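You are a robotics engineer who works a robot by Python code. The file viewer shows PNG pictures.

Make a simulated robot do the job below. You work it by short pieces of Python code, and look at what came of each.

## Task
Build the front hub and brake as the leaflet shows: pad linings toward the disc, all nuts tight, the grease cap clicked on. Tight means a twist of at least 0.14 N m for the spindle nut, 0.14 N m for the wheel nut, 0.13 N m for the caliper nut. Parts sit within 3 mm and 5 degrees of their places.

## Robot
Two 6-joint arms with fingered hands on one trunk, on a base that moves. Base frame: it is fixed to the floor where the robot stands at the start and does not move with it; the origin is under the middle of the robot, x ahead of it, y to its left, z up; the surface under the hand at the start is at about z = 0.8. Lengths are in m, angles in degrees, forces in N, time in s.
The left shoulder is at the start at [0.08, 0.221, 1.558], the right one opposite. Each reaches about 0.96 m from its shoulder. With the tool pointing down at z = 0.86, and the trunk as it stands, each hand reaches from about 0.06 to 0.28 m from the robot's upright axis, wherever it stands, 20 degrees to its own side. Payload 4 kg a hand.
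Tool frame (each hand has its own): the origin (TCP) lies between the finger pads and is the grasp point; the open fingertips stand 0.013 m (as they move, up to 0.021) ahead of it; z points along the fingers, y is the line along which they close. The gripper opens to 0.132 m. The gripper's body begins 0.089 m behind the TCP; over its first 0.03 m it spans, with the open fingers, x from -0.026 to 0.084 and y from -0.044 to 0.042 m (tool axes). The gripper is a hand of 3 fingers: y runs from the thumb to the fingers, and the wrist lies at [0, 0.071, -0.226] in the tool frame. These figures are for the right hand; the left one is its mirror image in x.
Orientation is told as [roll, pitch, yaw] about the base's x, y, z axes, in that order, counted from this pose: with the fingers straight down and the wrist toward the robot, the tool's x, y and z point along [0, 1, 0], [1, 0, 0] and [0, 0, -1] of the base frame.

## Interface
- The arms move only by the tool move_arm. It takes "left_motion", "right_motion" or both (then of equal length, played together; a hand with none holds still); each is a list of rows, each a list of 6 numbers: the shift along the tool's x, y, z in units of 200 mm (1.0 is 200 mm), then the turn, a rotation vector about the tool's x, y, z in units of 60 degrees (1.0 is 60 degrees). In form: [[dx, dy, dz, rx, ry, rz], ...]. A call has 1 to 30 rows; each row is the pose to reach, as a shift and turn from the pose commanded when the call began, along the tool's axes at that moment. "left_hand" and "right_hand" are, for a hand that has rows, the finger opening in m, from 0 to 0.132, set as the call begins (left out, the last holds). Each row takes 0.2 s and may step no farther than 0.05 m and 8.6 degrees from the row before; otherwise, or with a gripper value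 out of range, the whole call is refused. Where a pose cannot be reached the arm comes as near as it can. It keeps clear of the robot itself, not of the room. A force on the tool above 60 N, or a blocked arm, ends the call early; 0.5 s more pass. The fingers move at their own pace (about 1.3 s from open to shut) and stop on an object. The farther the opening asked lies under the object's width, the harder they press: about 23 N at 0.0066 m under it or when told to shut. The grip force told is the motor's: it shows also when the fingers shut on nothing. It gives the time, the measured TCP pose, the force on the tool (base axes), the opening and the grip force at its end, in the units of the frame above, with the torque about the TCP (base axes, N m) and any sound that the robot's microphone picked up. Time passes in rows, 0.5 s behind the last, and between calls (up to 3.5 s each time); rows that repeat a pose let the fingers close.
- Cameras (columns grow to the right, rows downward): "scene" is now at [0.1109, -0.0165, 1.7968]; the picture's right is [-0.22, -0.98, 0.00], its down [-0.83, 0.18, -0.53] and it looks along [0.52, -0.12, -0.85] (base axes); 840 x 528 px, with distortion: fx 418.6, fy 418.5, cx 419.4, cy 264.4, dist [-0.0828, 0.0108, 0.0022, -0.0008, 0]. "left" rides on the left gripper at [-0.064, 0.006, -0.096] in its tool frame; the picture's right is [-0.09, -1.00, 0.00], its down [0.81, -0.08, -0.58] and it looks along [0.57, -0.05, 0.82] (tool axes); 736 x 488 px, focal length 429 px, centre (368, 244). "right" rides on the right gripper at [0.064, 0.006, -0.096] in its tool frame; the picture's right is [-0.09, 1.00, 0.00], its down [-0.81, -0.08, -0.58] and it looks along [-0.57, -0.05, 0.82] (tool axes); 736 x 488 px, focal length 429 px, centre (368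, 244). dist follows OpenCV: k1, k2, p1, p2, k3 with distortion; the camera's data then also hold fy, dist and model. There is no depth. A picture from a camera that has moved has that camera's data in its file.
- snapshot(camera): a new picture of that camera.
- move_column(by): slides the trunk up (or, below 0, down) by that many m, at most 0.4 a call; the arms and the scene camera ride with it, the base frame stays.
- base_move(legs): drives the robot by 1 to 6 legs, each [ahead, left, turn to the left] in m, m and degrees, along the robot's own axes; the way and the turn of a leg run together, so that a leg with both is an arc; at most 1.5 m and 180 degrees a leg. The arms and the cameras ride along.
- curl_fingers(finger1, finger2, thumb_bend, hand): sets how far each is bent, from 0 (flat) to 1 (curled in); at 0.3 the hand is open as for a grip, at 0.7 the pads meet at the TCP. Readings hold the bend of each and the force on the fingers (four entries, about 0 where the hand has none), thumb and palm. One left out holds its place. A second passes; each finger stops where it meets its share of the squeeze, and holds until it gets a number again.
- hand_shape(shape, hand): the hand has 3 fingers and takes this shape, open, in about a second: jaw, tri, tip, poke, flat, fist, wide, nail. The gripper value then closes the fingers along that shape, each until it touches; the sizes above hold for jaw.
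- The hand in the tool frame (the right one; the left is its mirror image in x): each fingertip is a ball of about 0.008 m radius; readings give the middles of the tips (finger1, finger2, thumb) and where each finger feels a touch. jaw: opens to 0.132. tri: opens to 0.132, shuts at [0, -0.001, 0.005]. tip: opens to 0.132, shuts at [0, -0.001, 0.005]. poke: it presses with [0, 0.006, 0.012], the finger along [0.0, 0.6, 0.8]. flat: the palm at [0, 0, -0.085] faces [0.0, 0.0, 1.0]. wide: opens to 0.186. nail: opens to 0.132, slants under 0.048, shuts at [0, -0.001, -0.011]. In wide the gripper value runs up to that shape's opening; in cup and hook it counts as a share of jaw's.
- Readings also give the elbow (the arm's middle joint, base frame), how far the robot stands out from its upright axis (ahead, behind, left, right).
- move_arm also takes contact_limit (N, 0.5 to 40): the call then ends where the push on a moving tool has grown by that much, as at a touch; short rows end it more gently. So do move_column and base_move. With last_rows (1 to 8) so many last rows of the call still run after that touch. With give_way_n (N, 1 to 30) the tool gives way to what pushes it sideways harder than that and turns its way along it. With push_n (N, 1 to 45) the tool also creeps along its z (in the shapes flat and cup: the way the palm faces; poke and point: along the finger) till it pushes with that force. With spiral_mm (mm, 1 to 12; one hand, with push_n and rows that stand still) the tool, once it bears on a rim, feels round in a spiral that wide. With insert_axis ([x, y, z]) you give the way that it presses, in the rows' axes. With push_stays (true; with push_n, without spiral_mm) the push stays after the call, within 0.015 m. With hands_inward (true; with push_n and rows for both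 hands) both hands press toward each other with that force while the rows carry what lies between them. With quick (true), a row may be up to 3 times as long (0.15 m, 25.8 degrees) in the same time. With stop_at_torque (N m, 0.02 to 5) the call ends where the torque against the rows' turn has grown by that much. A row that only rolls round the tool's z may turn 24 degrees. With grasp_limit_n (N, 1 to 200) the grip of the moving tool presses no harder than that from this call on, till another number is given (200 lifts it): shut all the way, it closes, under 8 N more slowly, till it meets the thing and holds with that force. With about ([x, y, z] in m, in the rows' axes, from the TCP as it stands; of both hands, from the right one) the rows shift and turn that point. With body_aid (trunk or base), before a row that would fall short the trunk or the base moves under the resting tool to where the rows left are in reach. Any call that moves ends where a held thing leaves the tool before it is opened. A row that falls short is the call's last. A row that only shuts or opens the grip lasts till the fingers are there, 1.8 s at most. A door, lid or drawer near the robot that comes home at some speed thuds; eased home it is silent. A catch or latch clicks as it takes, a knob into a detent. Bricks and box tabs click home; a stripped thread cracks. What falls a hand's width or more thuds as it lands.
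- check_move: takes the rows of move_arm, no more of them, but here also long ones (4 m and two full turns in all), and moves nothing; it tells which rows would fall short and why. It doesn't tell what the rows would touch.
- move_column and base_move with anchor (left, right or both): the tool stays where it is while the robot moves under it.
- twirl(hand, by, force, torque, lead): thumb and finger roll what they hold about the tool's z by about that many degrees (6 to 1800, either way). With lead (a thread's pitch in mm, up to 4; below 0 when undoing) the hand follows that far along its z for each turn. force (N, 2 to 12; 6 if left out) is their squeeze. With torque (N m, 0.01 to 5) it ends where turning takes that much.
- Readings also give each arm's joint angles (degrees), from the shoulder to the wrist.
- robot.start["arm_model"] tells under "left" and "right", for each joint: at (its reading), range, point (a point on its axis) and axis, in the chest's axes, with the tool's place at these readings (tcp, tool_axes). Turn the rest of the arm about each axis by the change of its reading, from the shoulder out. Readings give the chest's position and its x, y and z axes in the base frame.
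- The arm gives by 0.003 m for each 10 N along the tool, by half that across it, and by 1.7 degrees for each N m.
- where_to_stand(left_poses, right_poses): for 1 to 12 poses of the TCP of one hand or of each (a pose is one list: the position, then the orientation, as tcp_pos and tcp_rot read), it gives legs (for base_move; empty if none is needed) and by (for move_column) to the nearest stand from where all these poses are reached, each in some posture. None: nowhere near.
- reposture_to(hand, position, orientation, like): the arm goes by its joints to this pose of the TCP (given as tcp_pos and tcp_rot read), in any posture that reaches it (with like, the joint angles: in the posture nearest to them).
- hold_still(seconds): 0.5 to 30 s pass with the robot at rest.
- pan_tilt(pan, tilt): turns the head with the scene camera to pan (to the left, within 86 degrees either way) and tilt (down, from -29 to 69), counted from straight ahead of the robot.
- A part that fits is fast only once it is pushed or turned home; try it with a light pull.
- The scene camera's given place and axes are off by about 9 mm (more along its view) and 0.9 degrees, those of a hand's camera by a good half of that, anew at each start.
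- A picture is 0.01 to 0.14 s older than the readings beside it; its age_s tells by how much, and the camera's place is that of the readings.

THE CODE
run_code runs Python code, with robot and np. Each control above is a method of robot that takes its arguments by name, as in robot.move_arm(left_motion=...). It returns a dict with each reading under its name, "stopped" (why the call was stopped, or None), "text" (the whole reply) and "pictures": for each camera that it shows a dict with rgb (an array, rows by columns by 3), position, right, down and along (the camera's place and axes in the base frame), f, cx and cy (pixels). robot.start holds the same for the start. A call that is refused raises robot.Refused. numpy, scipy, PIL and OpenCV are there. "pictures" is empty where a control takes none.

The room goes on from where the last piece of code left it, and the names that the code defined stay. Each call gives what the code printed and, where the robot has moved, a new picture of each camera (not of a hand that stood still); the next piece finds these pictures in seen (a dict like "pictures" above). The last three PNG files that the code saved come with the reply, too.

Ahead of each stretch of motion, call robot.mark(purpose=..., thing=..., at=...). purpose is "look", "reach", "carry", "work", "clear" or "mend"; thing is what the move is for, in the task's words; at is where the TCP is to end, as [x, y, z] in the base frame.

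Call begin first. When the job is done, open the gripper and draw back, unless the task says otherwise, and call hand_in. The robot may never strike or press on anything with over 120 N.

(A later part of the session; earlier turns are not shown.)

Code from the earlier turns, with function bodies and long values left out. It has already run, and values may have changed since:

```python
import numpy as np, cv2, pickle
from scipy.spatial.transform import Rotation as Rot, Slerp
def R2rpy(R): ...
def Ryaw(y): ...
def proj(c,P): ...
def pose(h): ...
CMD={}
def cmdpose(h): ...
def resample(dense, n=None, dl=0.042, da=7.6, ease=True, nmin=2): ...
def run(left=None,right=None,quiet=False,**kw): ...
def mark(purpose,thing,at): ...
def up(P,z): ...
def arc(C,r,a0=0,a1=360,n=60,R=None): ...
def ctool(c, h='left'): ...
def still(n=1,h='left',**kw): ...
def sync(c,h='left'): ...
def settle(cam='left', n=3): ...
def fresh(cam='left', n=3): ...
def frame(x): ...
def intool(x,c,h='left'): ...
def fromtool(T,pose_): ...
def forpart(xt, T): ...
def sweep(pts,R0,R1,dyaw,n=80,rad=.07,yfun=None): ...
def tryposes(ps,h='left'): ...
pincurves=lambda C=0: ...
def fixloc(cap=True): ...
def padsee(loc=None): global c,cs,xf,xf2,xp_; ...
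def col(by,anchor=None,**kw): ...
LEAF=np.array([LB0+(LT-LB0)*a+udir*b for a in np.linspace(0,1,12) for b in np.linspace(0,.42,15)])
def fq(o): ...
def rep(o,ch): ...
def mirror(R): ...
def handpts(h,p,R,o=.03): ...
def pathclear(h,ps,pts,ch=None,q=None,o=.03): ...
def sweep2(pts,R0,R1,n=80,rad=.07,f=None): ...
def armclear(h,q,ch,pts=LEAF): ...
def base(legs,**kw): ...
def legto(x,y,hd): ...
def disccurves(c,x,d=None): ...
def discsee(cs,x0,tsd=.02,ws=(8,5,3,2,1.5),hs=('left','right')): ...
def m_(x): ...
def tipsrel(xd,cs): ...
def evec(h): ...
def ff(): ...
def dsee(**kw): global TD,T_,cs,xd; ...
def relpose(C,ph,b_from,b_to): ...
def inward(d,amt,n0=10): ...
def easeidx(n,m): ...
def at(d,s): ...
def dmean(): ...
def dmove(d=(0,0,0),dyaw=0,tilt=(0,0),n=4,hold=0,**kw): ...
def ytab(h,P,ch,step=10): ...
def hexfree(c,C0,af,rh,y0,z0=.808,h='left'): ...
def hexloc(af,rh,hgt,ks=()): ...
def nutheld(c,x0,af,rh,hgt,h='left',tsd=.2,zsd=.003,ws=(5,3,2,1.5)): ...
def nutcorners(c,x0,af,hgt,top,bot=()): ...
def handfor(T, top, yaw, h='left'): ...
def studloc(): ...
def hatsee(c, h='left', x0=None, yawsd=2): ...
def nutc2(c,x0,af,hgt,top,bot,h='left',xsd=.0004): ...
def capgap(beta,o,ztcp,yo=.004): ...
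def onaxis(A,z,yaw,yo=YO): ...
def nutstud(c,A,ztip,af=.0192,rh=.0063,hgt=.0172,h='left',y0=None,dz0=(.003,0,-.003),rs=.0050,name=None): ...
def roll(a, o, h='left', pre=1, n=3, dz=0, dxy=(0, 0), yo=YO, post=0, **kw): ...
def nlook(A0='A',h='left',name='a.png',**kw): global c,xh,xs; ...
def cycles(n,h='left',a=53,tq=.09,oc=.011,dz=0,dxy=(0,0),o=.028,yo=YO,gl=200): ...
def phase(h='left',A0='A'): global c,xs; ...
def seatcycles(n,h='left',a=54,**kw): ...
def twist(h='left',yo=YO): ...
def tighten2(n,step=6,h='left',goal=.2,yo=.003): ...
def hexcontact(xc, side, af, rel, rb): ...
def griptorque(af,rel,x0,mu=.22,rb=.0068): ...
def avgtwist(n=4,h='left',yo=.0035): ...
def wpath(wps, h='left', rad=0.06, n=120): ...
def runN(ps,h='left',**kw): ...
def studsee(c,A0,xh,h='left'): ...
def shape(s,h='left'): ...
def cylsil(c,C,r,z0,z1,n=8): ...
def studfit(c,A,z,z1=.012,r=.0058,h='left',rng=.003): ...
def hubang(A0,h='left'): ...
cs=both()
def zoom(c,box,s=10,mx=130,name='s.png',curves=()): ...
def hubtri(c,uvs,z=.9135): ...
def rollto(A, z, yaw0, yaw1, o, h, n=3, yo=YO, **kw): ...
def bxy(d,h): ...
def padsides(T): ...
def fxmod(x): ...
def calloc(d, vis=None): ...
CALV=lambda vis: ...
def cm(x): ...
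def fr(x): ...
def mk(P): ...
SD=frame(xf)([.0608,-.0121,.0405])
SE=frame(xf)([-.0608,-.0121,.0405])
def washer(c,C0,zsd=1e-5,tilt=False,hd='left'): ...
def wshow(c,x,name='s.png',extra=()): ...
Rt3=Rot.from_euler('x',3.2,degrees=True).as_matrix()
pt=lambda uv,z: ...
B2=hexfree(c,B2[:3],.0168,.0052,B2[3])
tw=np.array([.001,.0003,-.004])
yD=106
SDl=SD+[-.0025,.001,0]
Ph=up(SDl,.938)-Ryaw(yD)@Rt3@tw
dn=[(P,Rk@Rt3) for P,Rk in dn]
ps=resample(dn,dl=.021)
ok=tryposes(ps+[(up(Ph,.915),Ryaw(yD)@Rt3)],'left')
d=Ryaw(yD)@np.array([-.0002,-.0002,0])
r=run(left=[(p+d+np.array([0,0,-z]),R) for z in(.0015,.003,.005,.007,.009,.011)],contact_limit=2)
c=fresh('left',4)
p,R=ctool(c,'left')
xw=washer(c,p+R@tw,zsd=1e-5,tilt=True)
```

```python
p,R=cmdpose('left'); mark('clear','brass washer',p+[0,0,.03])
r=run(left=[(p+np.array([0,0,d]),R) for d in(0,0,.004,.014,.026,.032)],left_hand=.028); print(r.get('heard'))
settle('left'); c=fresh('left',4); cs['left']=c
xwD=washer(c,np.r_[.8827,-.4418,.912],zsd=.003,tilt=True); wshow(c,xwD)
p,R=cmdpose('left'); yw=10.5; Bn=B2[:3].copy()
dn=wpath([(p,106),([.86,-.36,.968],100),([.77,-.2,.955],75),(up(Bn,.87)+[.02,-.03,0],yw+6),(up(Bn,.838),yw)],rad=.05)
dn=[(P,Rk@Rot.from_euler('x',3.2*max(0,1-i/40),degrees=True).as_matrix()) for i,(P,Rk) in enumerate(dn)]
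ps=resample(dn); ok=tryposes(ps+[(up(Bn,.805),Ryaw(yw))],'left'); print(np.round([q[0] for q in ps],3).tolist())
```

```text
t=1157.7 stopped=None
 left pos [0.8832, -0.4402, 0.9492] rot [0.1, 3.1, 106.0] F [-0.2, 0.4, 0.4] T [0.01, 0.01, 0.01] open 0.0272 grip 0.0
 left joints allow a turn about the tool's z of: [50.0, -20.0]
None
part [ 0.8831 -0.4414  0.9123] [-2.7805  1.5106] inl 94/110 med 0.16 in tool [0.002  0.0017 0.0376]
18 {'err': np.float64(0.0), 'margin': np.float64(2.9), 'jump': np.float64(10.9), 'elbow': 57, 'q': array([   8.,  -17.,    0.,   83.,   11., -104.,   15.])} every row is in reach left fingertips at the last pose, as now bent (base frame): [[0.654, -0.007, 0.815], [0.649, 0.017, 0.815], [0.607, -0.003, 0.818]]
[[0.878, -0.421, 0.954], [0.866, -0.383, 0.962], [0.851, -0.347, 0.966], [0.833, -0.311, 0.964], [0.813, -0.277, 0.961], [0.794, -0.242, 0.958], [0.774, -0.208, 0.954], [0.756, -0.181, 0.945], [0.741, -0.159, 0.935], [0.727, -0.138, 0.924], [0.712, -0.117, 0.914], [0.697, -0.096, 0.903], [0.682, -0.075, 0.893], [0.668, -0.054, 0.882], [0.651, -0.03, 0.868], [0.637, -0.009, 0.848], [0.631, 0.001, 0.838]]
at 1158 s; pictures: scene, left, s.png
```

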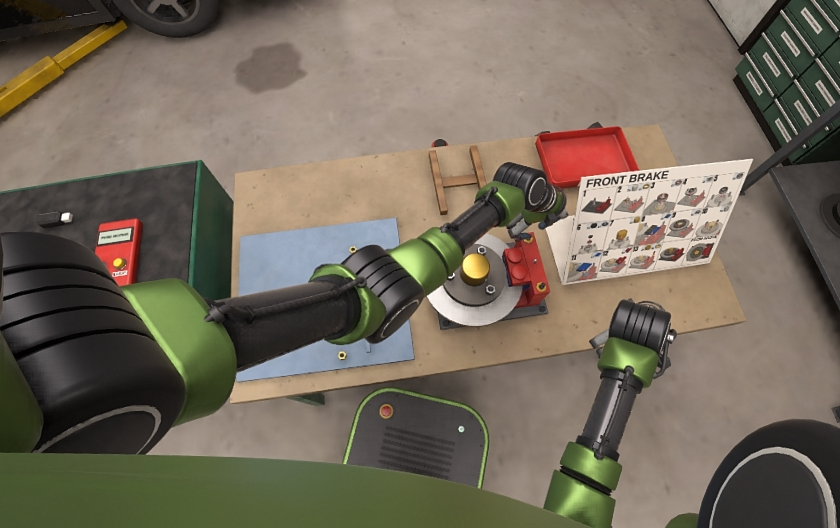

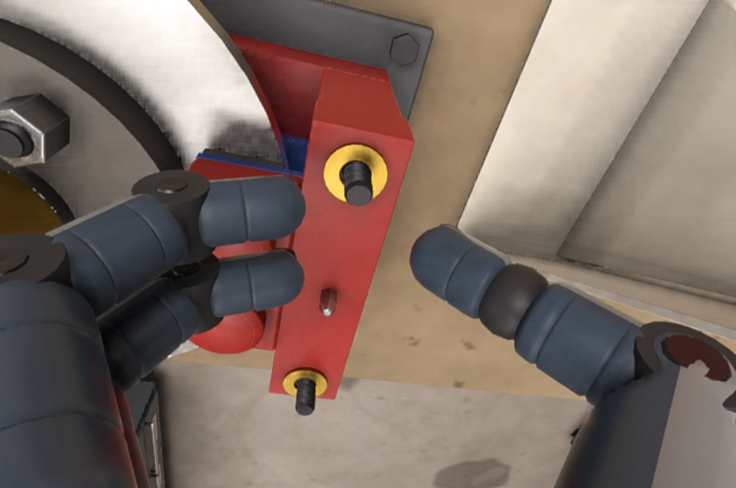

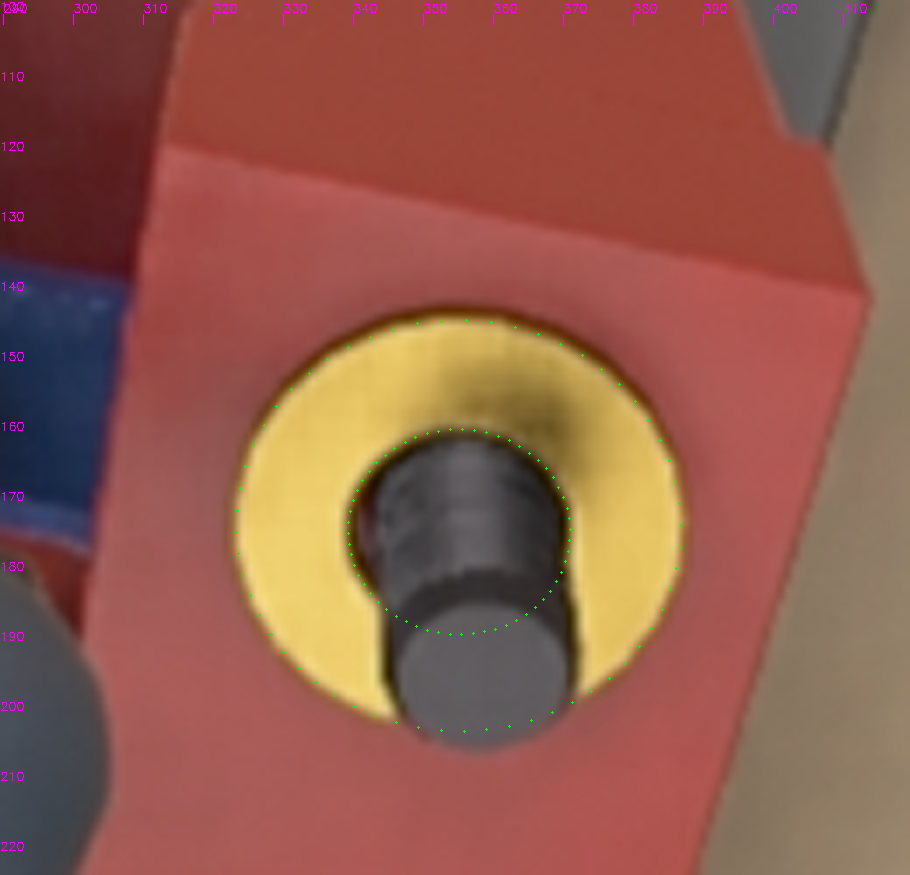

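```python
mark('reach','caliper nut',up(Bn,.806))
r=run(left=ps)
settle('left'); c=fresh('left',4); cs['left']=c; xb=hexfree(c,Bn,.0168,.0052,10.5)
def nshow(c,x,af,hgt,name='s.png',extra=(),s=7):
    u=np.ravel(proj(c,x[:3])); zoom(c,(int(u[0])-65,int(u[1])-75,int(u[0])+65,int(u[1])+50),s,mx=220,name=name,curves=[frame(x)(P) for P in hexloc(af,.0052,hgt,range(6))]+list(extra))
nshow(c,np.r_[xb[:3],0,0,xb[3]],xb[4],xb[2]-.808)
```

```text
t=1162.5 stopped=None
 left pos [0.632, 0.0009, 0.8382] rot [0.2, 0.2, 10.7] F [0.1, -0.2, 0.2] T [0.01, 0.04, -0.01] open 0.0273 grip 0.1
 left joints allow a turn about the tool's z of: [190.0, -50.0]
[ 0.6307 -0.0005  0.8204  9.4544  0.0163  0.0054] inl 108/110 med 0.12 [-0.0018 -0.0003  0.018 ]
at 1163 s; pictures: scene, left, s.png
```

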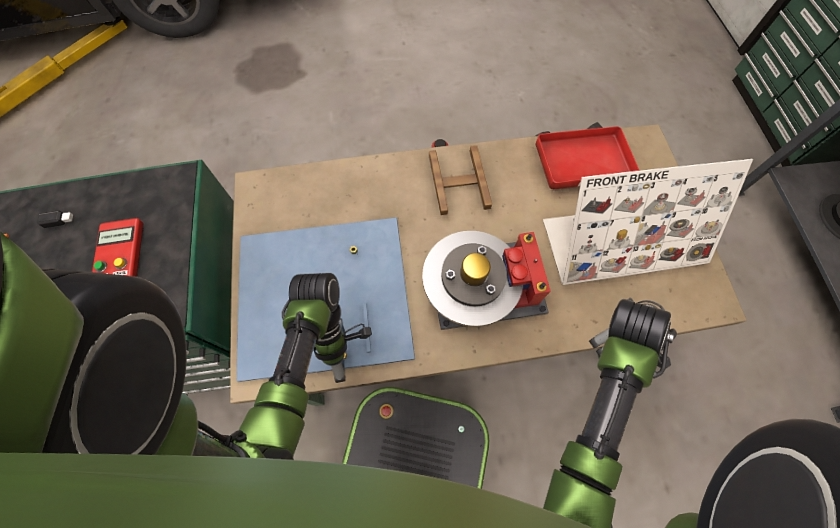

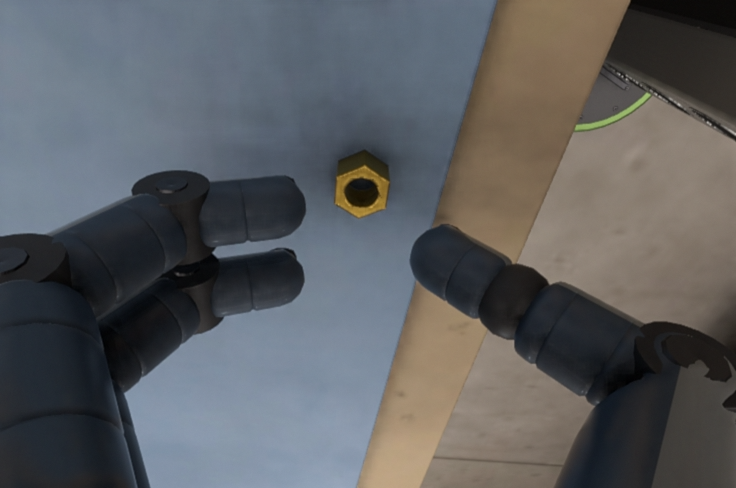

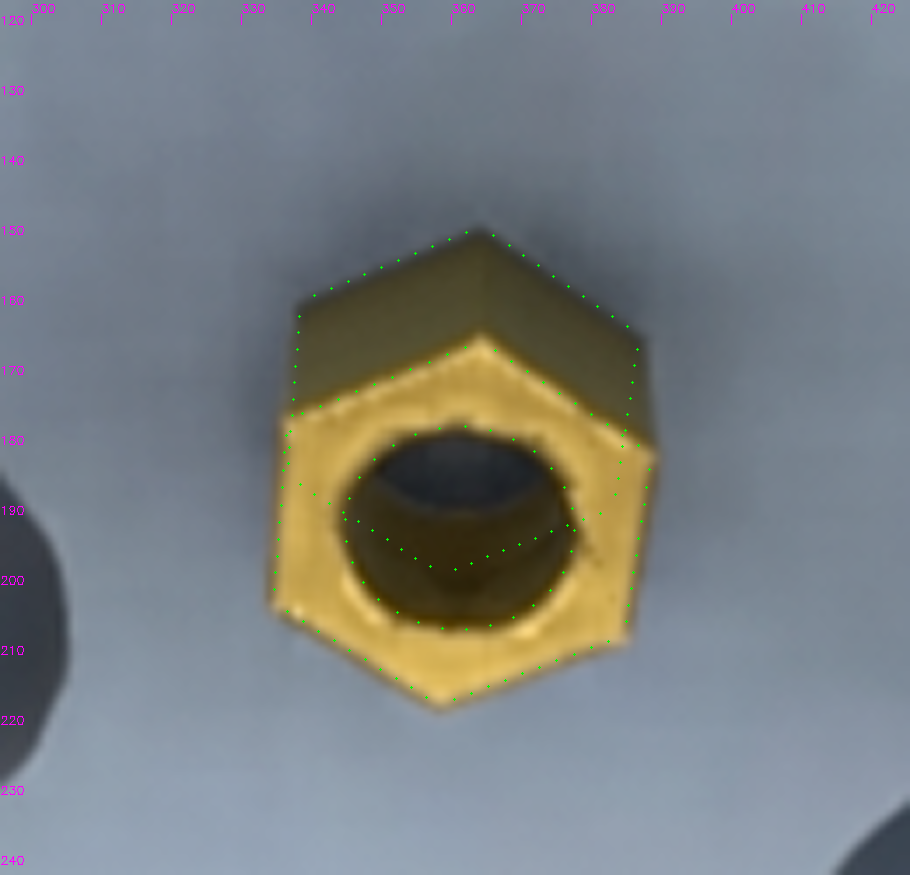

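```python
BAF,BH=.0167,.0123
sync(c,'left'); p,R=cmdpose('left'); Rg=Ryaw(xb[3]); P=up(xb[:3],.8088)-Rg@np.array([0,.0015,0])
r=run(left=[(np.r_[(p+(P-p)*a)[:2],p[2]+(P[2]-p[2])*b],Rg) for a,b in((.5,.25),(.9,.6),(1,.88),(1,1))])
r=still(4,push_n=3); print(r.get('left_touch'))
settle('left'); c=fresh('left',3); xb=hexfree(c,xb[:3],BAF,.0053,xb[3])
```

```text
t=1163.7 stopped=None
 left pos [0.6278, -0.0009, 0.8082] rot [0.2, -0.1, 9.4] F [-0.3, -0.1, -0.7] T [0.01, 0.01, -0.02] open 0.0273 grip 0.1
 left joints allow a turn about the tool's z of: [190.0, -70.0]
t=1164.8 stopped=None
 left pos [0.6286, -0.001, 0.8058] rot [0.2, -0.1, 9.3] F [-0.5, 0.6, 3.0] T [-0.02, 0.07, -0.01] open 0.0273 grip 0.0
 left_mean force: [-0.05, -0.09, 0.48]
 left_touch: [-, -, [-0.0011, -0.0211, -0.002]]
 right_mean force: [0.13, 0.11, -0.14]
 left joints allow a turn about the tool's z of: [190.0, -70.0]
[None, None, [-0.0011, -0.0211, -0.002]]
[ 0.6312 -0.0003  0.8202  9.6285  0.0166  0.0055] inl 104/110 med 0.16 [ 0.0006  0.0027 -0.0129]
at 1165 s; pictures: scene, left
```

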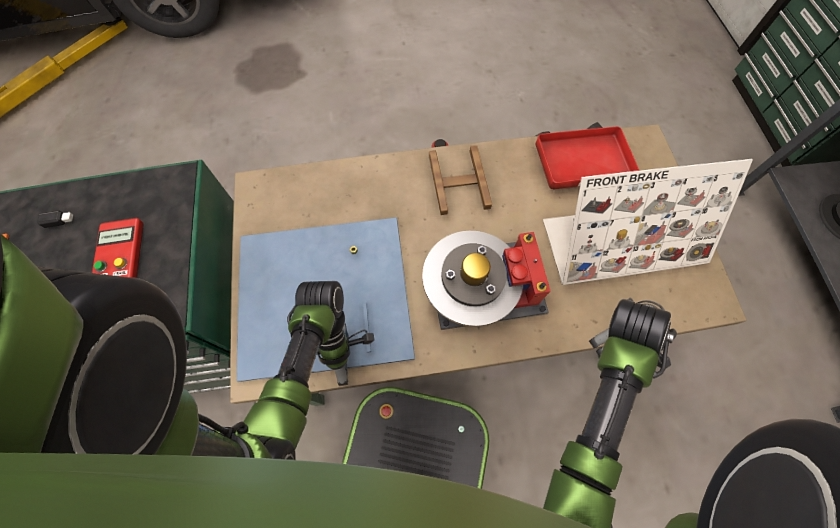

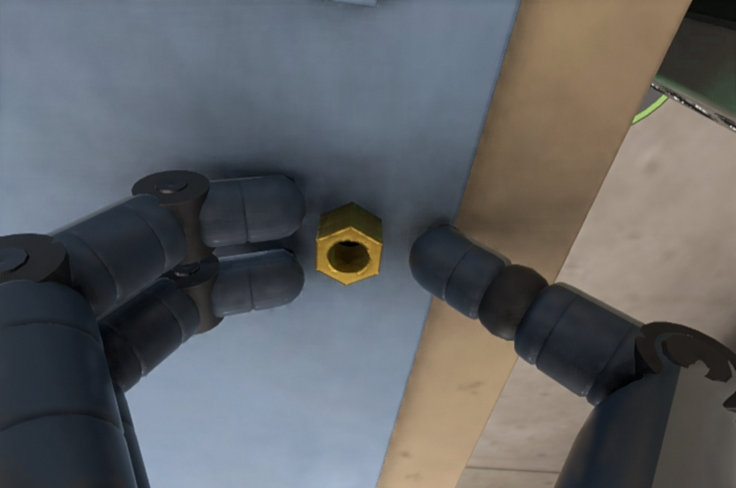

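```python
CMD['left']=None; mark('work','caliper nut',pose('left')[0])
r=run(left=[cmdpose('left')]*5,left_hand=0,grasp_limit_n=5,push_n=3); print(r.get('left_touch'),r['left_fingertips'],r['left_finger forces'])
settle('left'); c=fresh('left',4); xn=nutheld(c,np.r_[xb[:3],0,0,xb[3]],BAF,.0053,BH); nshow(c,xn,BAF,BH)
```

```text
t=1166.7 stopped=None
 left pos [0.629, -0.0008, 0.8057] rot [0.2, -0.2, 9.4] F [0.2, 0.1, 3.1] T [0.0, 0.01, 0.01] open 0.0109 grip 4.9
 left_mean force: [-0.12, 0.13, 1.24]
 left_touch: [[-0.0066, 0.0072, -0.0076], [0.006, 0.008, -0.0085], [0.0005, -0.0075, -0.0099]]
 right_mean force: [-0.2, -0.29, -0.03]
 left joints allow a turn about the tool's z of: [190.0, -70.0]
[[-0.0066, 0.0072, -0.0076], [0.006, 0.008, -0.0085], [0.0005, -0.0075, -0.0099]] [[-0.0123, 0.0122, -0.0108], [0.0124, 0.0113, -0.0109], [-0.0001, -0.0137, -0.0133]] [3.1, 3.0, 0.0, 0.1, 5.5, 0.0]
nut [ 0.6314 -0.      0.8202] [0.0479 1.6692] 9.8 inl 81/97 med 0.24 top in tool [ 0.0009  0.002  -0.0142] lean x,y [-0.3  1.8] yaw rel 0.3
at 1167 s; pictures: scene, left, s.png
```

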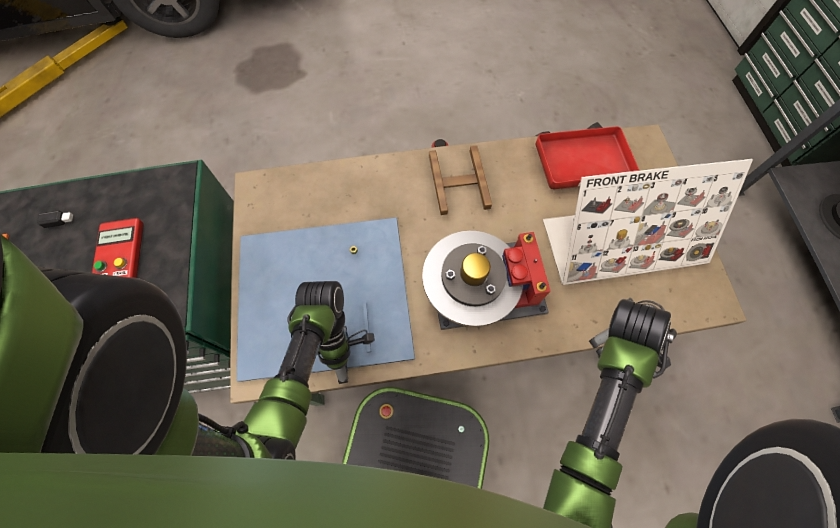

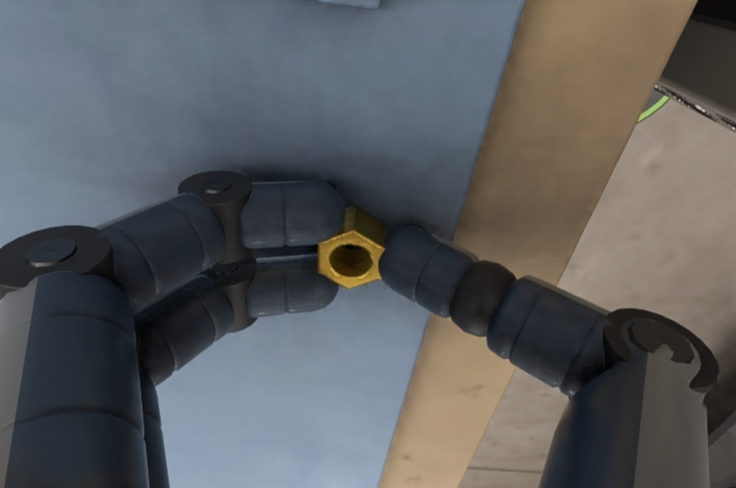

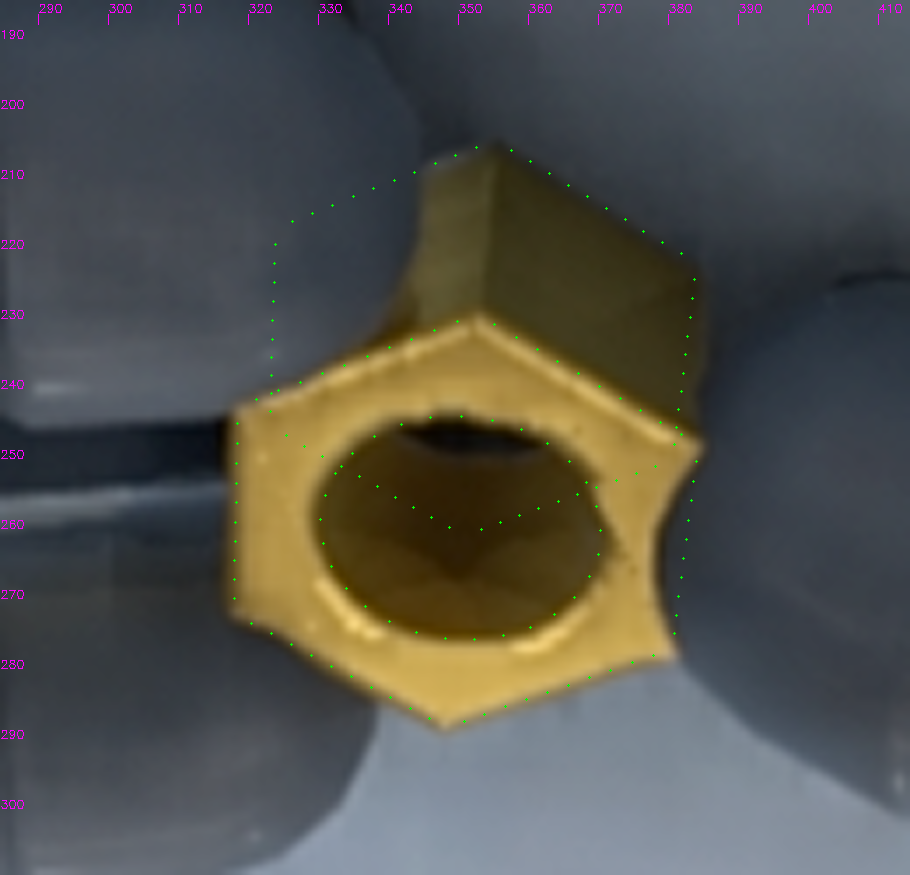

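```python
Tn=intool(xn,c); CMD['left']=None; sync(c,'left'); p,R=cmdpose('left')
mark('carry','caliper nut',up(SE,.915))
dn=wpath([(p+[0,0,.016],9.4),(up(p,.829)+[.012,-.008,0],15),([.735,-.105,.832],66)],rad=.02)
ps=[(p+np.array([0,0,d]),R) for d in(.004,.010)]+resample(dn,dl=.02); ok=tryposes(ps,'left')
if ok:
    r=run(left=ps); print(r.get('left_touch'),r['left_fingertips'],r['left_finger forces'])
    settle('left'); c=fresh('left',4); cs['left']=c
    xn=nutheld(c,fromtool(Tn,ctool(c,'left')),BAF,.0053,BH); nshow(c,xn,BAF,BH)
```

```text
11 {'err': np.float64(0.0), 'margin': np.float64(7.7), 'jump': np.float64(7.8), 'elbow': 81, 'q': array([ -2.,  -9.,   0.,  81.,  40., -82.,  72.])} every row is in reach left fingertips at the last pose, as now bent (base frame): [[0.749, -0.099, 0.841], [0.728, -0.089, 0.841], [0.728, -0.118, 0.843]]
!! off from commanded left [-0.0002 -0.001  -0.0035] 0.45840965642960885
t=1170.1 stopped=None
 left pos [0.7348, -0.106, 0.8285] rot [0.1, 0.2, 65.6] F [-0.3, 0.0, 0.0] T [-0.02, 0.02, 0.0] open 0.0108 grip 5.3
 left_touch: [[-0.0062, 0.0074, -0.0073], [0.0058, 0.0084, -0.0078], [-0.0004, -0.0078, -0.0132]]
 left joints allow a turn about the tool's z of: [270.0, -80.0]
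[[-0.0062, 0.0074, -0.0073], [0.0058, 0.0084, -0.0078], [-0.0004, -0.0078, -0.0132]] [[-0.0123, 0.0122, -0.0108], [0.0124, 0.0113, -0.0109], [-0.0001, -0.0137, -0.0133]] [2.3, 2.3, 0.0, 0.1, 2.6, 0.0]
nut [ 0.733  -0.1035  0.8423] [-1.9184  1.3734] 65.7 inl 66/97 med 0.29 top in tool [ 0.0017  0.0021 -0.0125] lean x,y [-0.4  2.1] yaw rel -0.0
at 1170 s; pictures: scene, left, s.png
```

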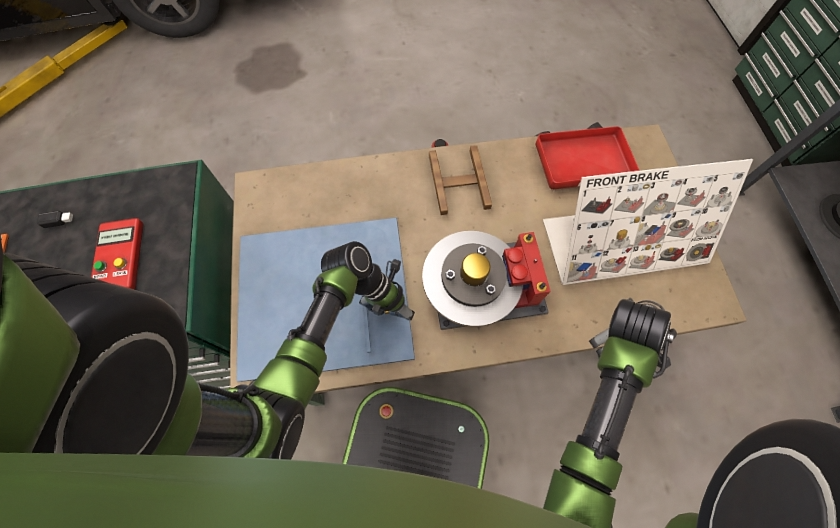

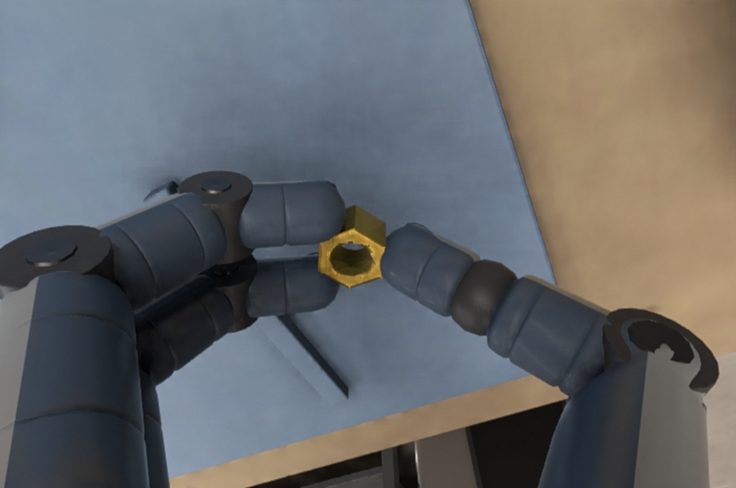

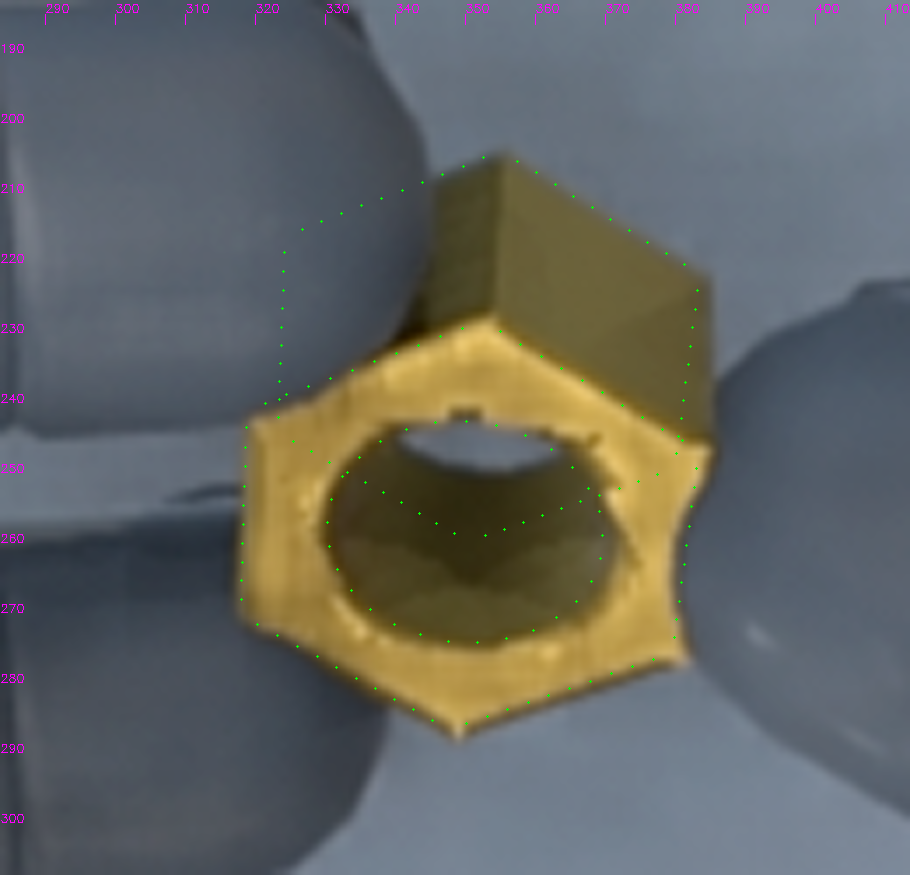

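```python
Tn=(np.array([.0011,.0021,-.0136]),intool(xn,c)[1]); sync(c,'left'); p,R=cmdpose('left'); yE=100
SEl=np.r_[.7615,-.4578,.9275]; Ph,Rh=handfor(Tn,up(SEl,.9275+BH+.008),yE); Rtl=Ryaw(yE).T@Rh; print(Ph,R2rpy(Rh))
dn=wpath([(p,66),([.728,-.15,.872],71),([.716,-.21,.894],77),([.707,-.31,.90],86),([.727,-.385,.932],94),(up(Ph,.94)+[-.008,.018,0],yE),(Ph,yE)],rad=.03)
El=Rot.from_matrix(Rtl).as_rotvec(); dn=[(P,Rk@Rot.from_rotvec(El*min(1,i/60)).as_matrix()) for i,(P,Rk) in enumerate(dn)]
ps=resample(dn,dl=.021); ok=tryposes(ps+[(up(Ph,.908),Rh)],'left')
if ok:
    r=run(left=ps); print(r.get('left_touch'),r['left_finger forces'])
    settle('left'); c=fresh('left',4); cs['left']=c
    xn=nutheld(c,fromtool(Tn,ctool(c,'left')),BAF,.0053,BH,zsd=.0005); nshow(c,xn,BAF,BH,extra=[arc(up(xn[:3],.912),.0114),arc(up(xn[:3],.912),.0047)])
    cr=fresh('right',4); zoom(cr,(410,390,530,488),8,mx=220,name='b.png')
```

```text
[ 0.763  -0.4592  0.9341] [ -0.4425  -2.1045 100.0081]
21 {'err': np.float64(0.0), 'margin': np.float64(21.6), 'jump': np.float64(7.0), 'elbow': 53, 'q': array([-45.,  24.,   0.,  53.,  19., -43., 148.])} every row is in reach left fingertips at the last pose, as now bent (base frame): [[0.773, -0.445, 0.919], [0.749, -0.449, 0.919], [0.765, -0.473, 0.92]]
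t=1174.7 stopped=None
 left pos [0.7627, -0.4593, 0.9338] rot [-0.3, -2.0, 99.6] F [0.9, 0.1, 1.2] T [0.01, -0.02, 0.01] open 0.0108 grip 4.9
 left_touch: [[-0.0059, 0.0085, -0.0084], [0.0057, 0.0081, -0.0084], [-0.0008, -0.007, -0.0128]]
 left joints allow a turn about the tool's z of: [80.0, -10.0]
[[-0.0059, 0.0085, -0.0084], [0.0057, 0.0081, -0.0084], [-0.0008, -0.007, -0.0128]] [2.2, 2.2, 0.0, 0.0, 2.5, 0.1]
nut [ 0.7617 -0.4584  0.9466] [-4.7915 -1.3184] 102.8 inl 62/97 med 0.33 top in tool [ 0.0009  0.002  -0.0137] lean x,y [0.1 6.9] yaw rel 3.0
at 1175 s; pictures: scene, left, s.png, b.png
```

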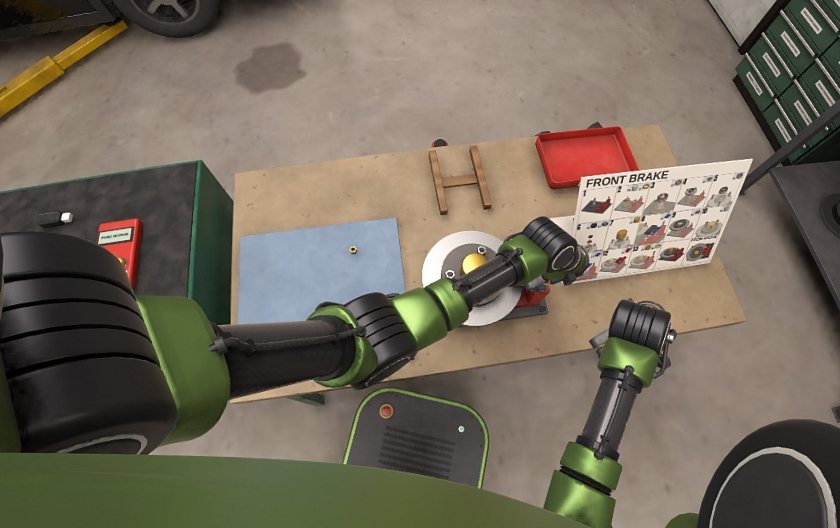

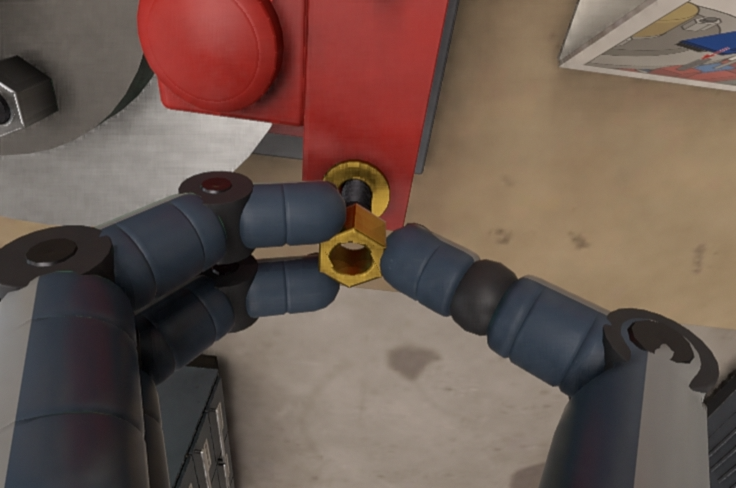

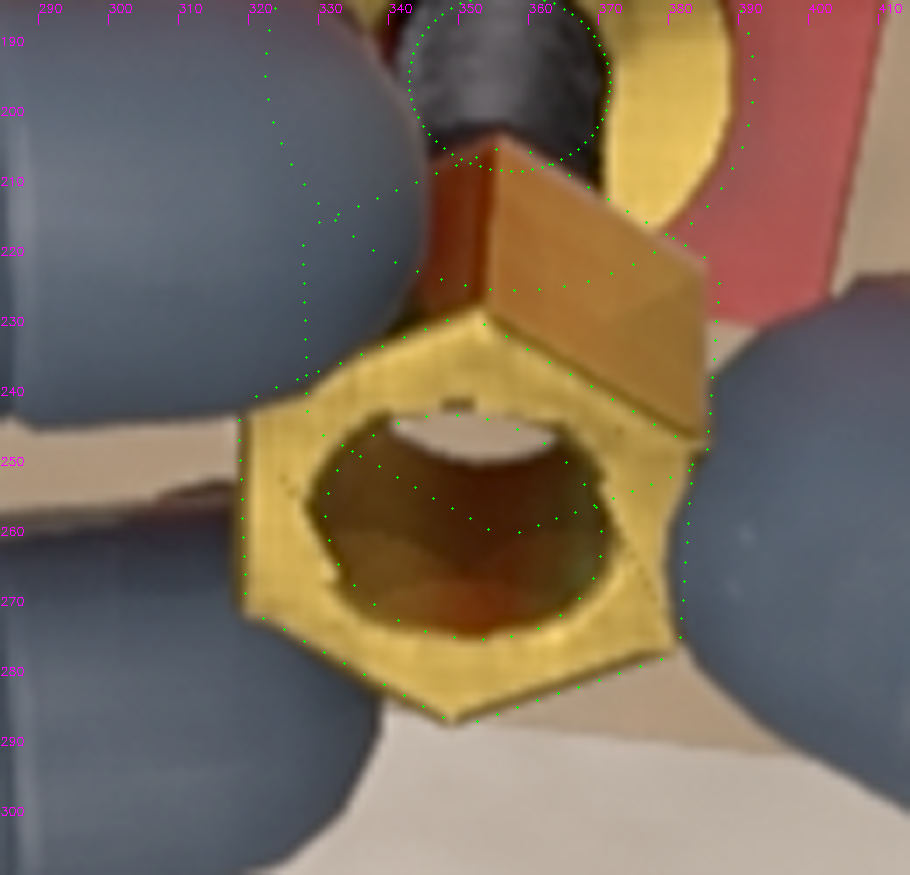

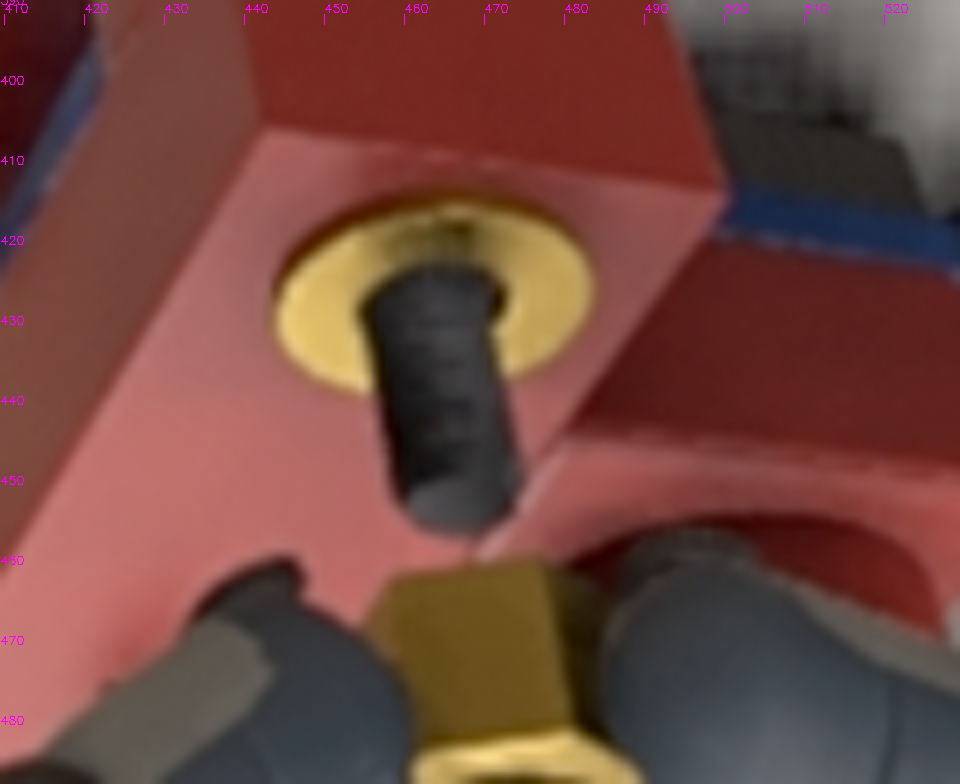

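```python
xn=fromtool(Tn,ctool(c,'left')); nb=frame(xn)([0,0,-BH]); print(xn,nb)
xs_,pl=studfit(c,np.r_[nb[:2],0],.9122,z1=.009,r=.0048,rng=.002)
print('stud - nut bottom in tool',ctool(c,'left')[1].T@np.r_[xs_[:2]-nb[:2],0])
zoom(c,(305,150,405,240),9,mx=200,curves=pl+[arc(up(nb,.9122),.0048,n=20)])
```

```text
[ 0.7615 -0.4583  0.9466 -0.0018  0.0004 99.6825] [ 0.7615 -0.4583  0.9343]
stud [ 0.7624 -0.4572  0.0056] inl 22/22 med 0.12
stud - nut bottom in tool [-0.0011  0.0009  0.    ]
at 1175 s; pictures: s.png
```

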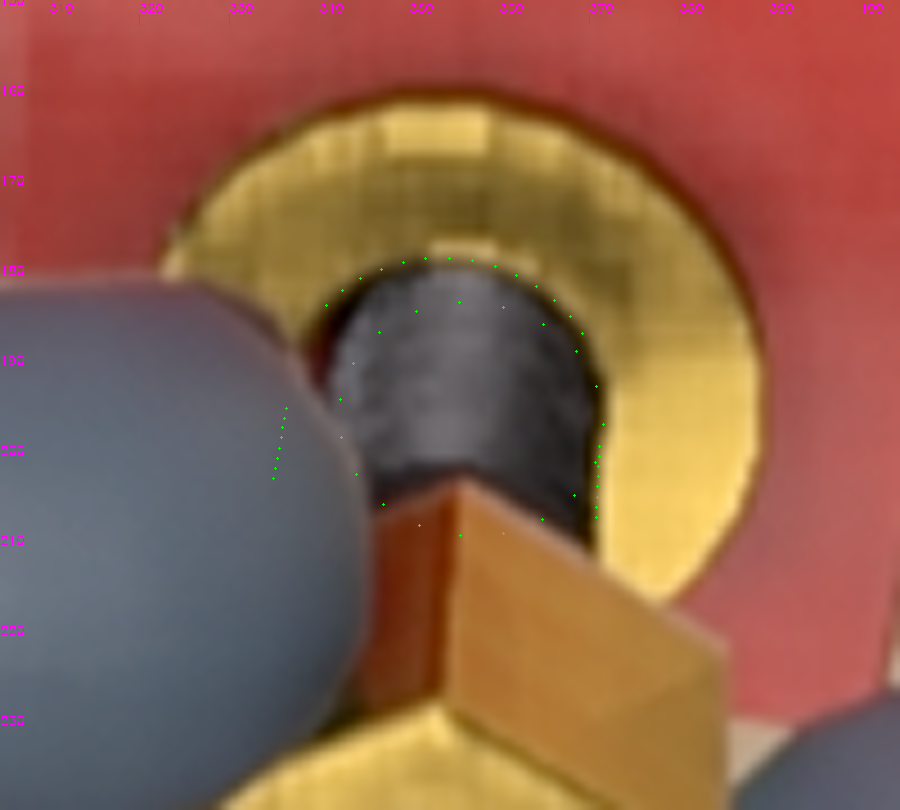

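```python
p,R=ctool(c,'left')
for dx in(-.001,0,.001):
    P=up(nb,.9258)+R@np.array([dx,0,0])*[1,1,0]; print(dx,np.round(proj(c,arc(P,.0048,n=90))[:,1].min(),1))
```

```text
-0.001 201.2
0 204.2
0.001 207.1
at 1175 s; pictures: none, as the robot has not moved
```

```python
p,R=cmdpose('left'); d=R@np.array([-.0007,.0001,0]); d[2]=0
mark('carry','caliper nut',p+d+[0,0,-.017])
r=run(left=[(p+d+np.array([0,0,-z]),R) for z in(.001,.003,.005,.007,.009,.012,.015,.018,.020)],contact_limit=2.5); print(r.get('left_touch'))
settle('left'); c=fresh('left',4); cs['left']=c
xn=nutheld(c,fromtool(Tn,ctool(c,'left')),BAF,.0053,BH,zsd=.001,tsd=.03); nshow(c,xn,BAF,BH)
cr=fresh('right',4); zoom(cr,(410,390,530,488),8,mx=220,name='b.png')
```

```text
t=1177.3 stopped=stopped in row 9 (left hand): the force on the tool changed by as much as was asked; the commanded pose now lies on the row's line, as far along as the tool got
 left pos [0.7629, -0.4602, 0.9156] rot [-0.3, -2.1, 100.1] F [-2.1, -0.7, 0.4] T [0.05, 0.02, 0.03] open 0.0105 grip 5.0
 left_touch: [[-0.0056, 0.0062, -0.0073], [0.0061, 0.0061, -0.0067], [-0.0004, -0.0069, -0.0119]]
 left joints allow a turn about the tool's z of: [70.0, -10.0]
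 stopped in row 9 (left hand): the force on the tool changed by as much as was asked; the commanded pose now lies on the row's line, as far along as the tool got
[[-0.0056, 0.0062, -0.0073], [0.0061, 0.0061, -0.0067], [-0.0004, -0.0069, -0.0119]]
nut [ 0.7612 -0.4587  0.9293] [-0.8131 -1.7353] 100.8 inl 61/101 med 0.50 top in tool [ 0.0011  0.002  -0.0137] lean x,y [1.2 3.2] yaw rel 0.6
at 1177 s; pictures: scene, left, s.png, b.png
```

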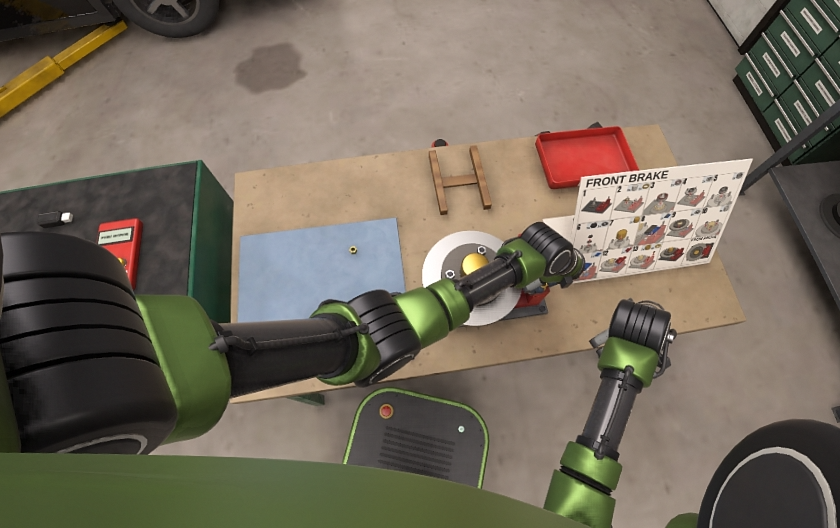

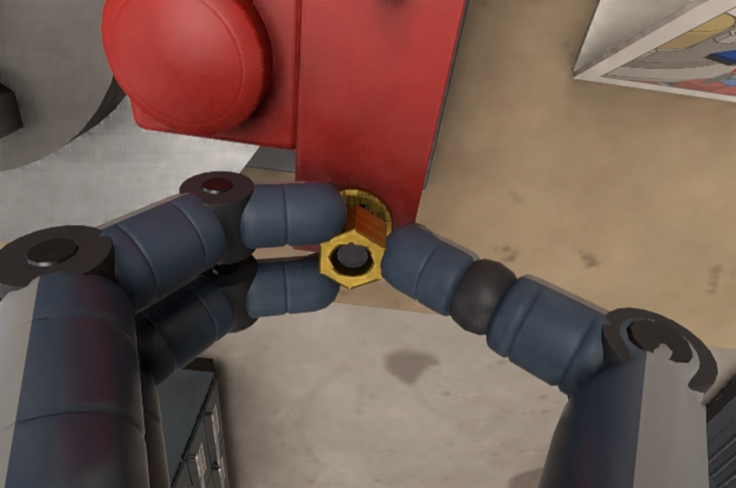

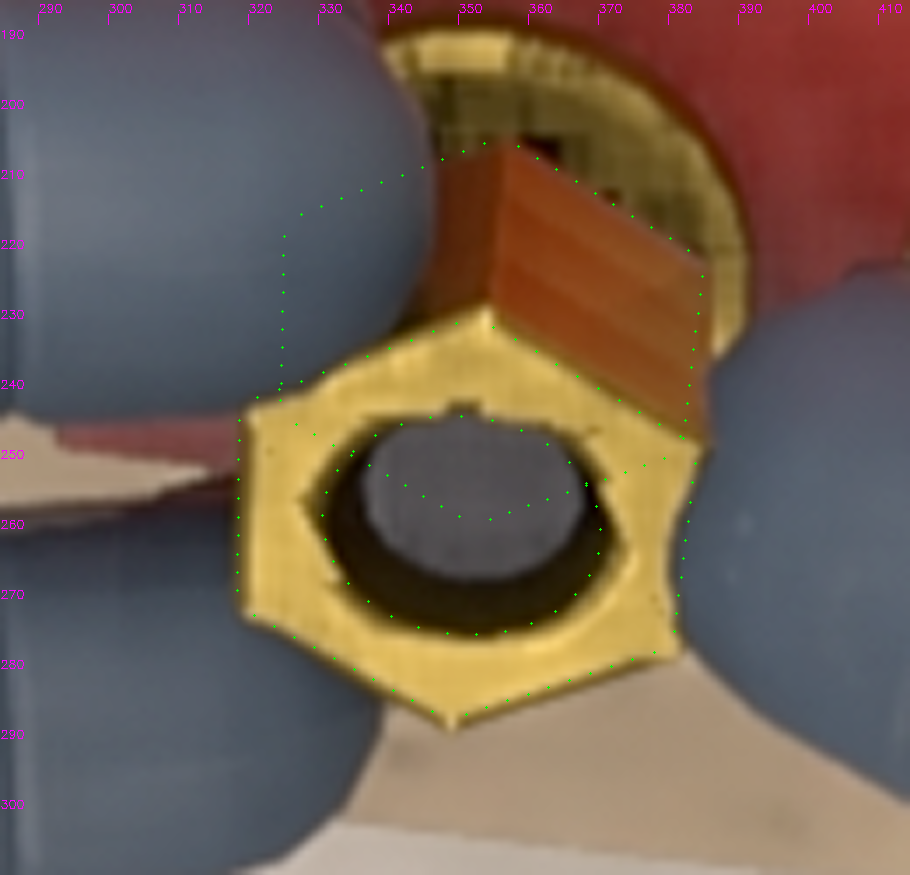

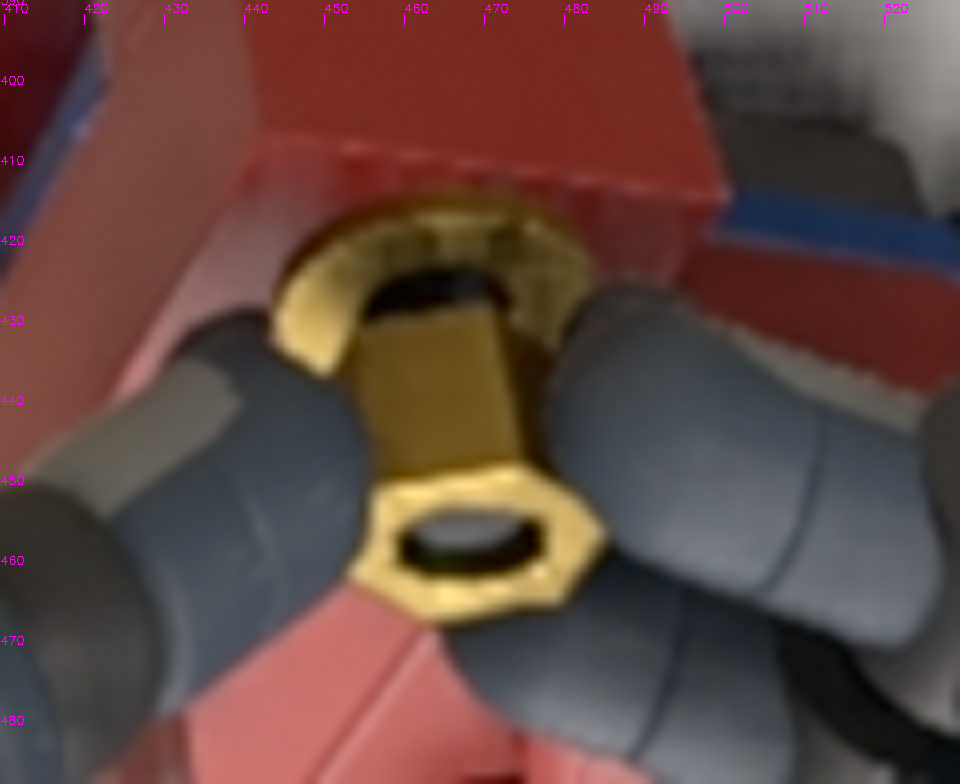

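```python
NUTKW=dict(af=BAF,rh=.0053,hgt=BH,rs=.0043); YB=.002
sync(c,'left'); A=frame(xn)([0,0,-.004]); p,R=cmdpose('left')
mark('work','caliper nut',p)
ps=[]
for a in np.linspace(0,-48,7)[1:]:
    Q=Rot.from_euler('z',a,degrees=True).as_matrix(); ps.append((A+Q@(p-A),Q@R))
print(tryposes([onaxis(A,z,y,YB) for z in(.9135,.909) for y in(105,80,50,80)],'left'))
r=run(left=ps); print(r.get('left_touch'))
ZREL=.012; DZ0=.0015; f=phase('left')
```

```text
8 {'err': np.float64(0.0), 'margin': np.float64(17.3), 'jump': np.float64(35.5), 'elbow': 37, 'q': array([-42.,  25.,   0.,  51.,  36., -51., 119.])} every row is in reach left fingertips at the last pose, as now bent (base frame): [[0.776, -0.449, 0.92], [0.752, -0.445, 0.92], [0.759, -0.473, 0.921]]
True
t=1179.0 stopped=None
 left pos [0.7616, -0.4593, 0.9164] rot [-0.3, -2.2, 52.4] F [-2.6, 2.0, 1.7] T [-0.02, -0.04, 0.04] open 0.0104 grip 5.1
 left_touch: [[-0.0061, 0.0071, -0.0081], [0.0073, 0.0068, -0.0057], [-0.0002, -0.0075, -0.0115]]
 left joints allow a turn about the tool's z of: [20.0, -60.0]
[[-0.0061, 0.0071, -0.0081], [0.0073, 0.0068, -0.0057], [-0.0002, -0.0075, -0.0115]]
nut top - stud tip 0.0019 flat 52.0 (rel -0.3) top in tool [ 0.0008  0.0021 -0.0139] inl 63/85 med 0.31
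at 1179 s; pictures: scene, left
```

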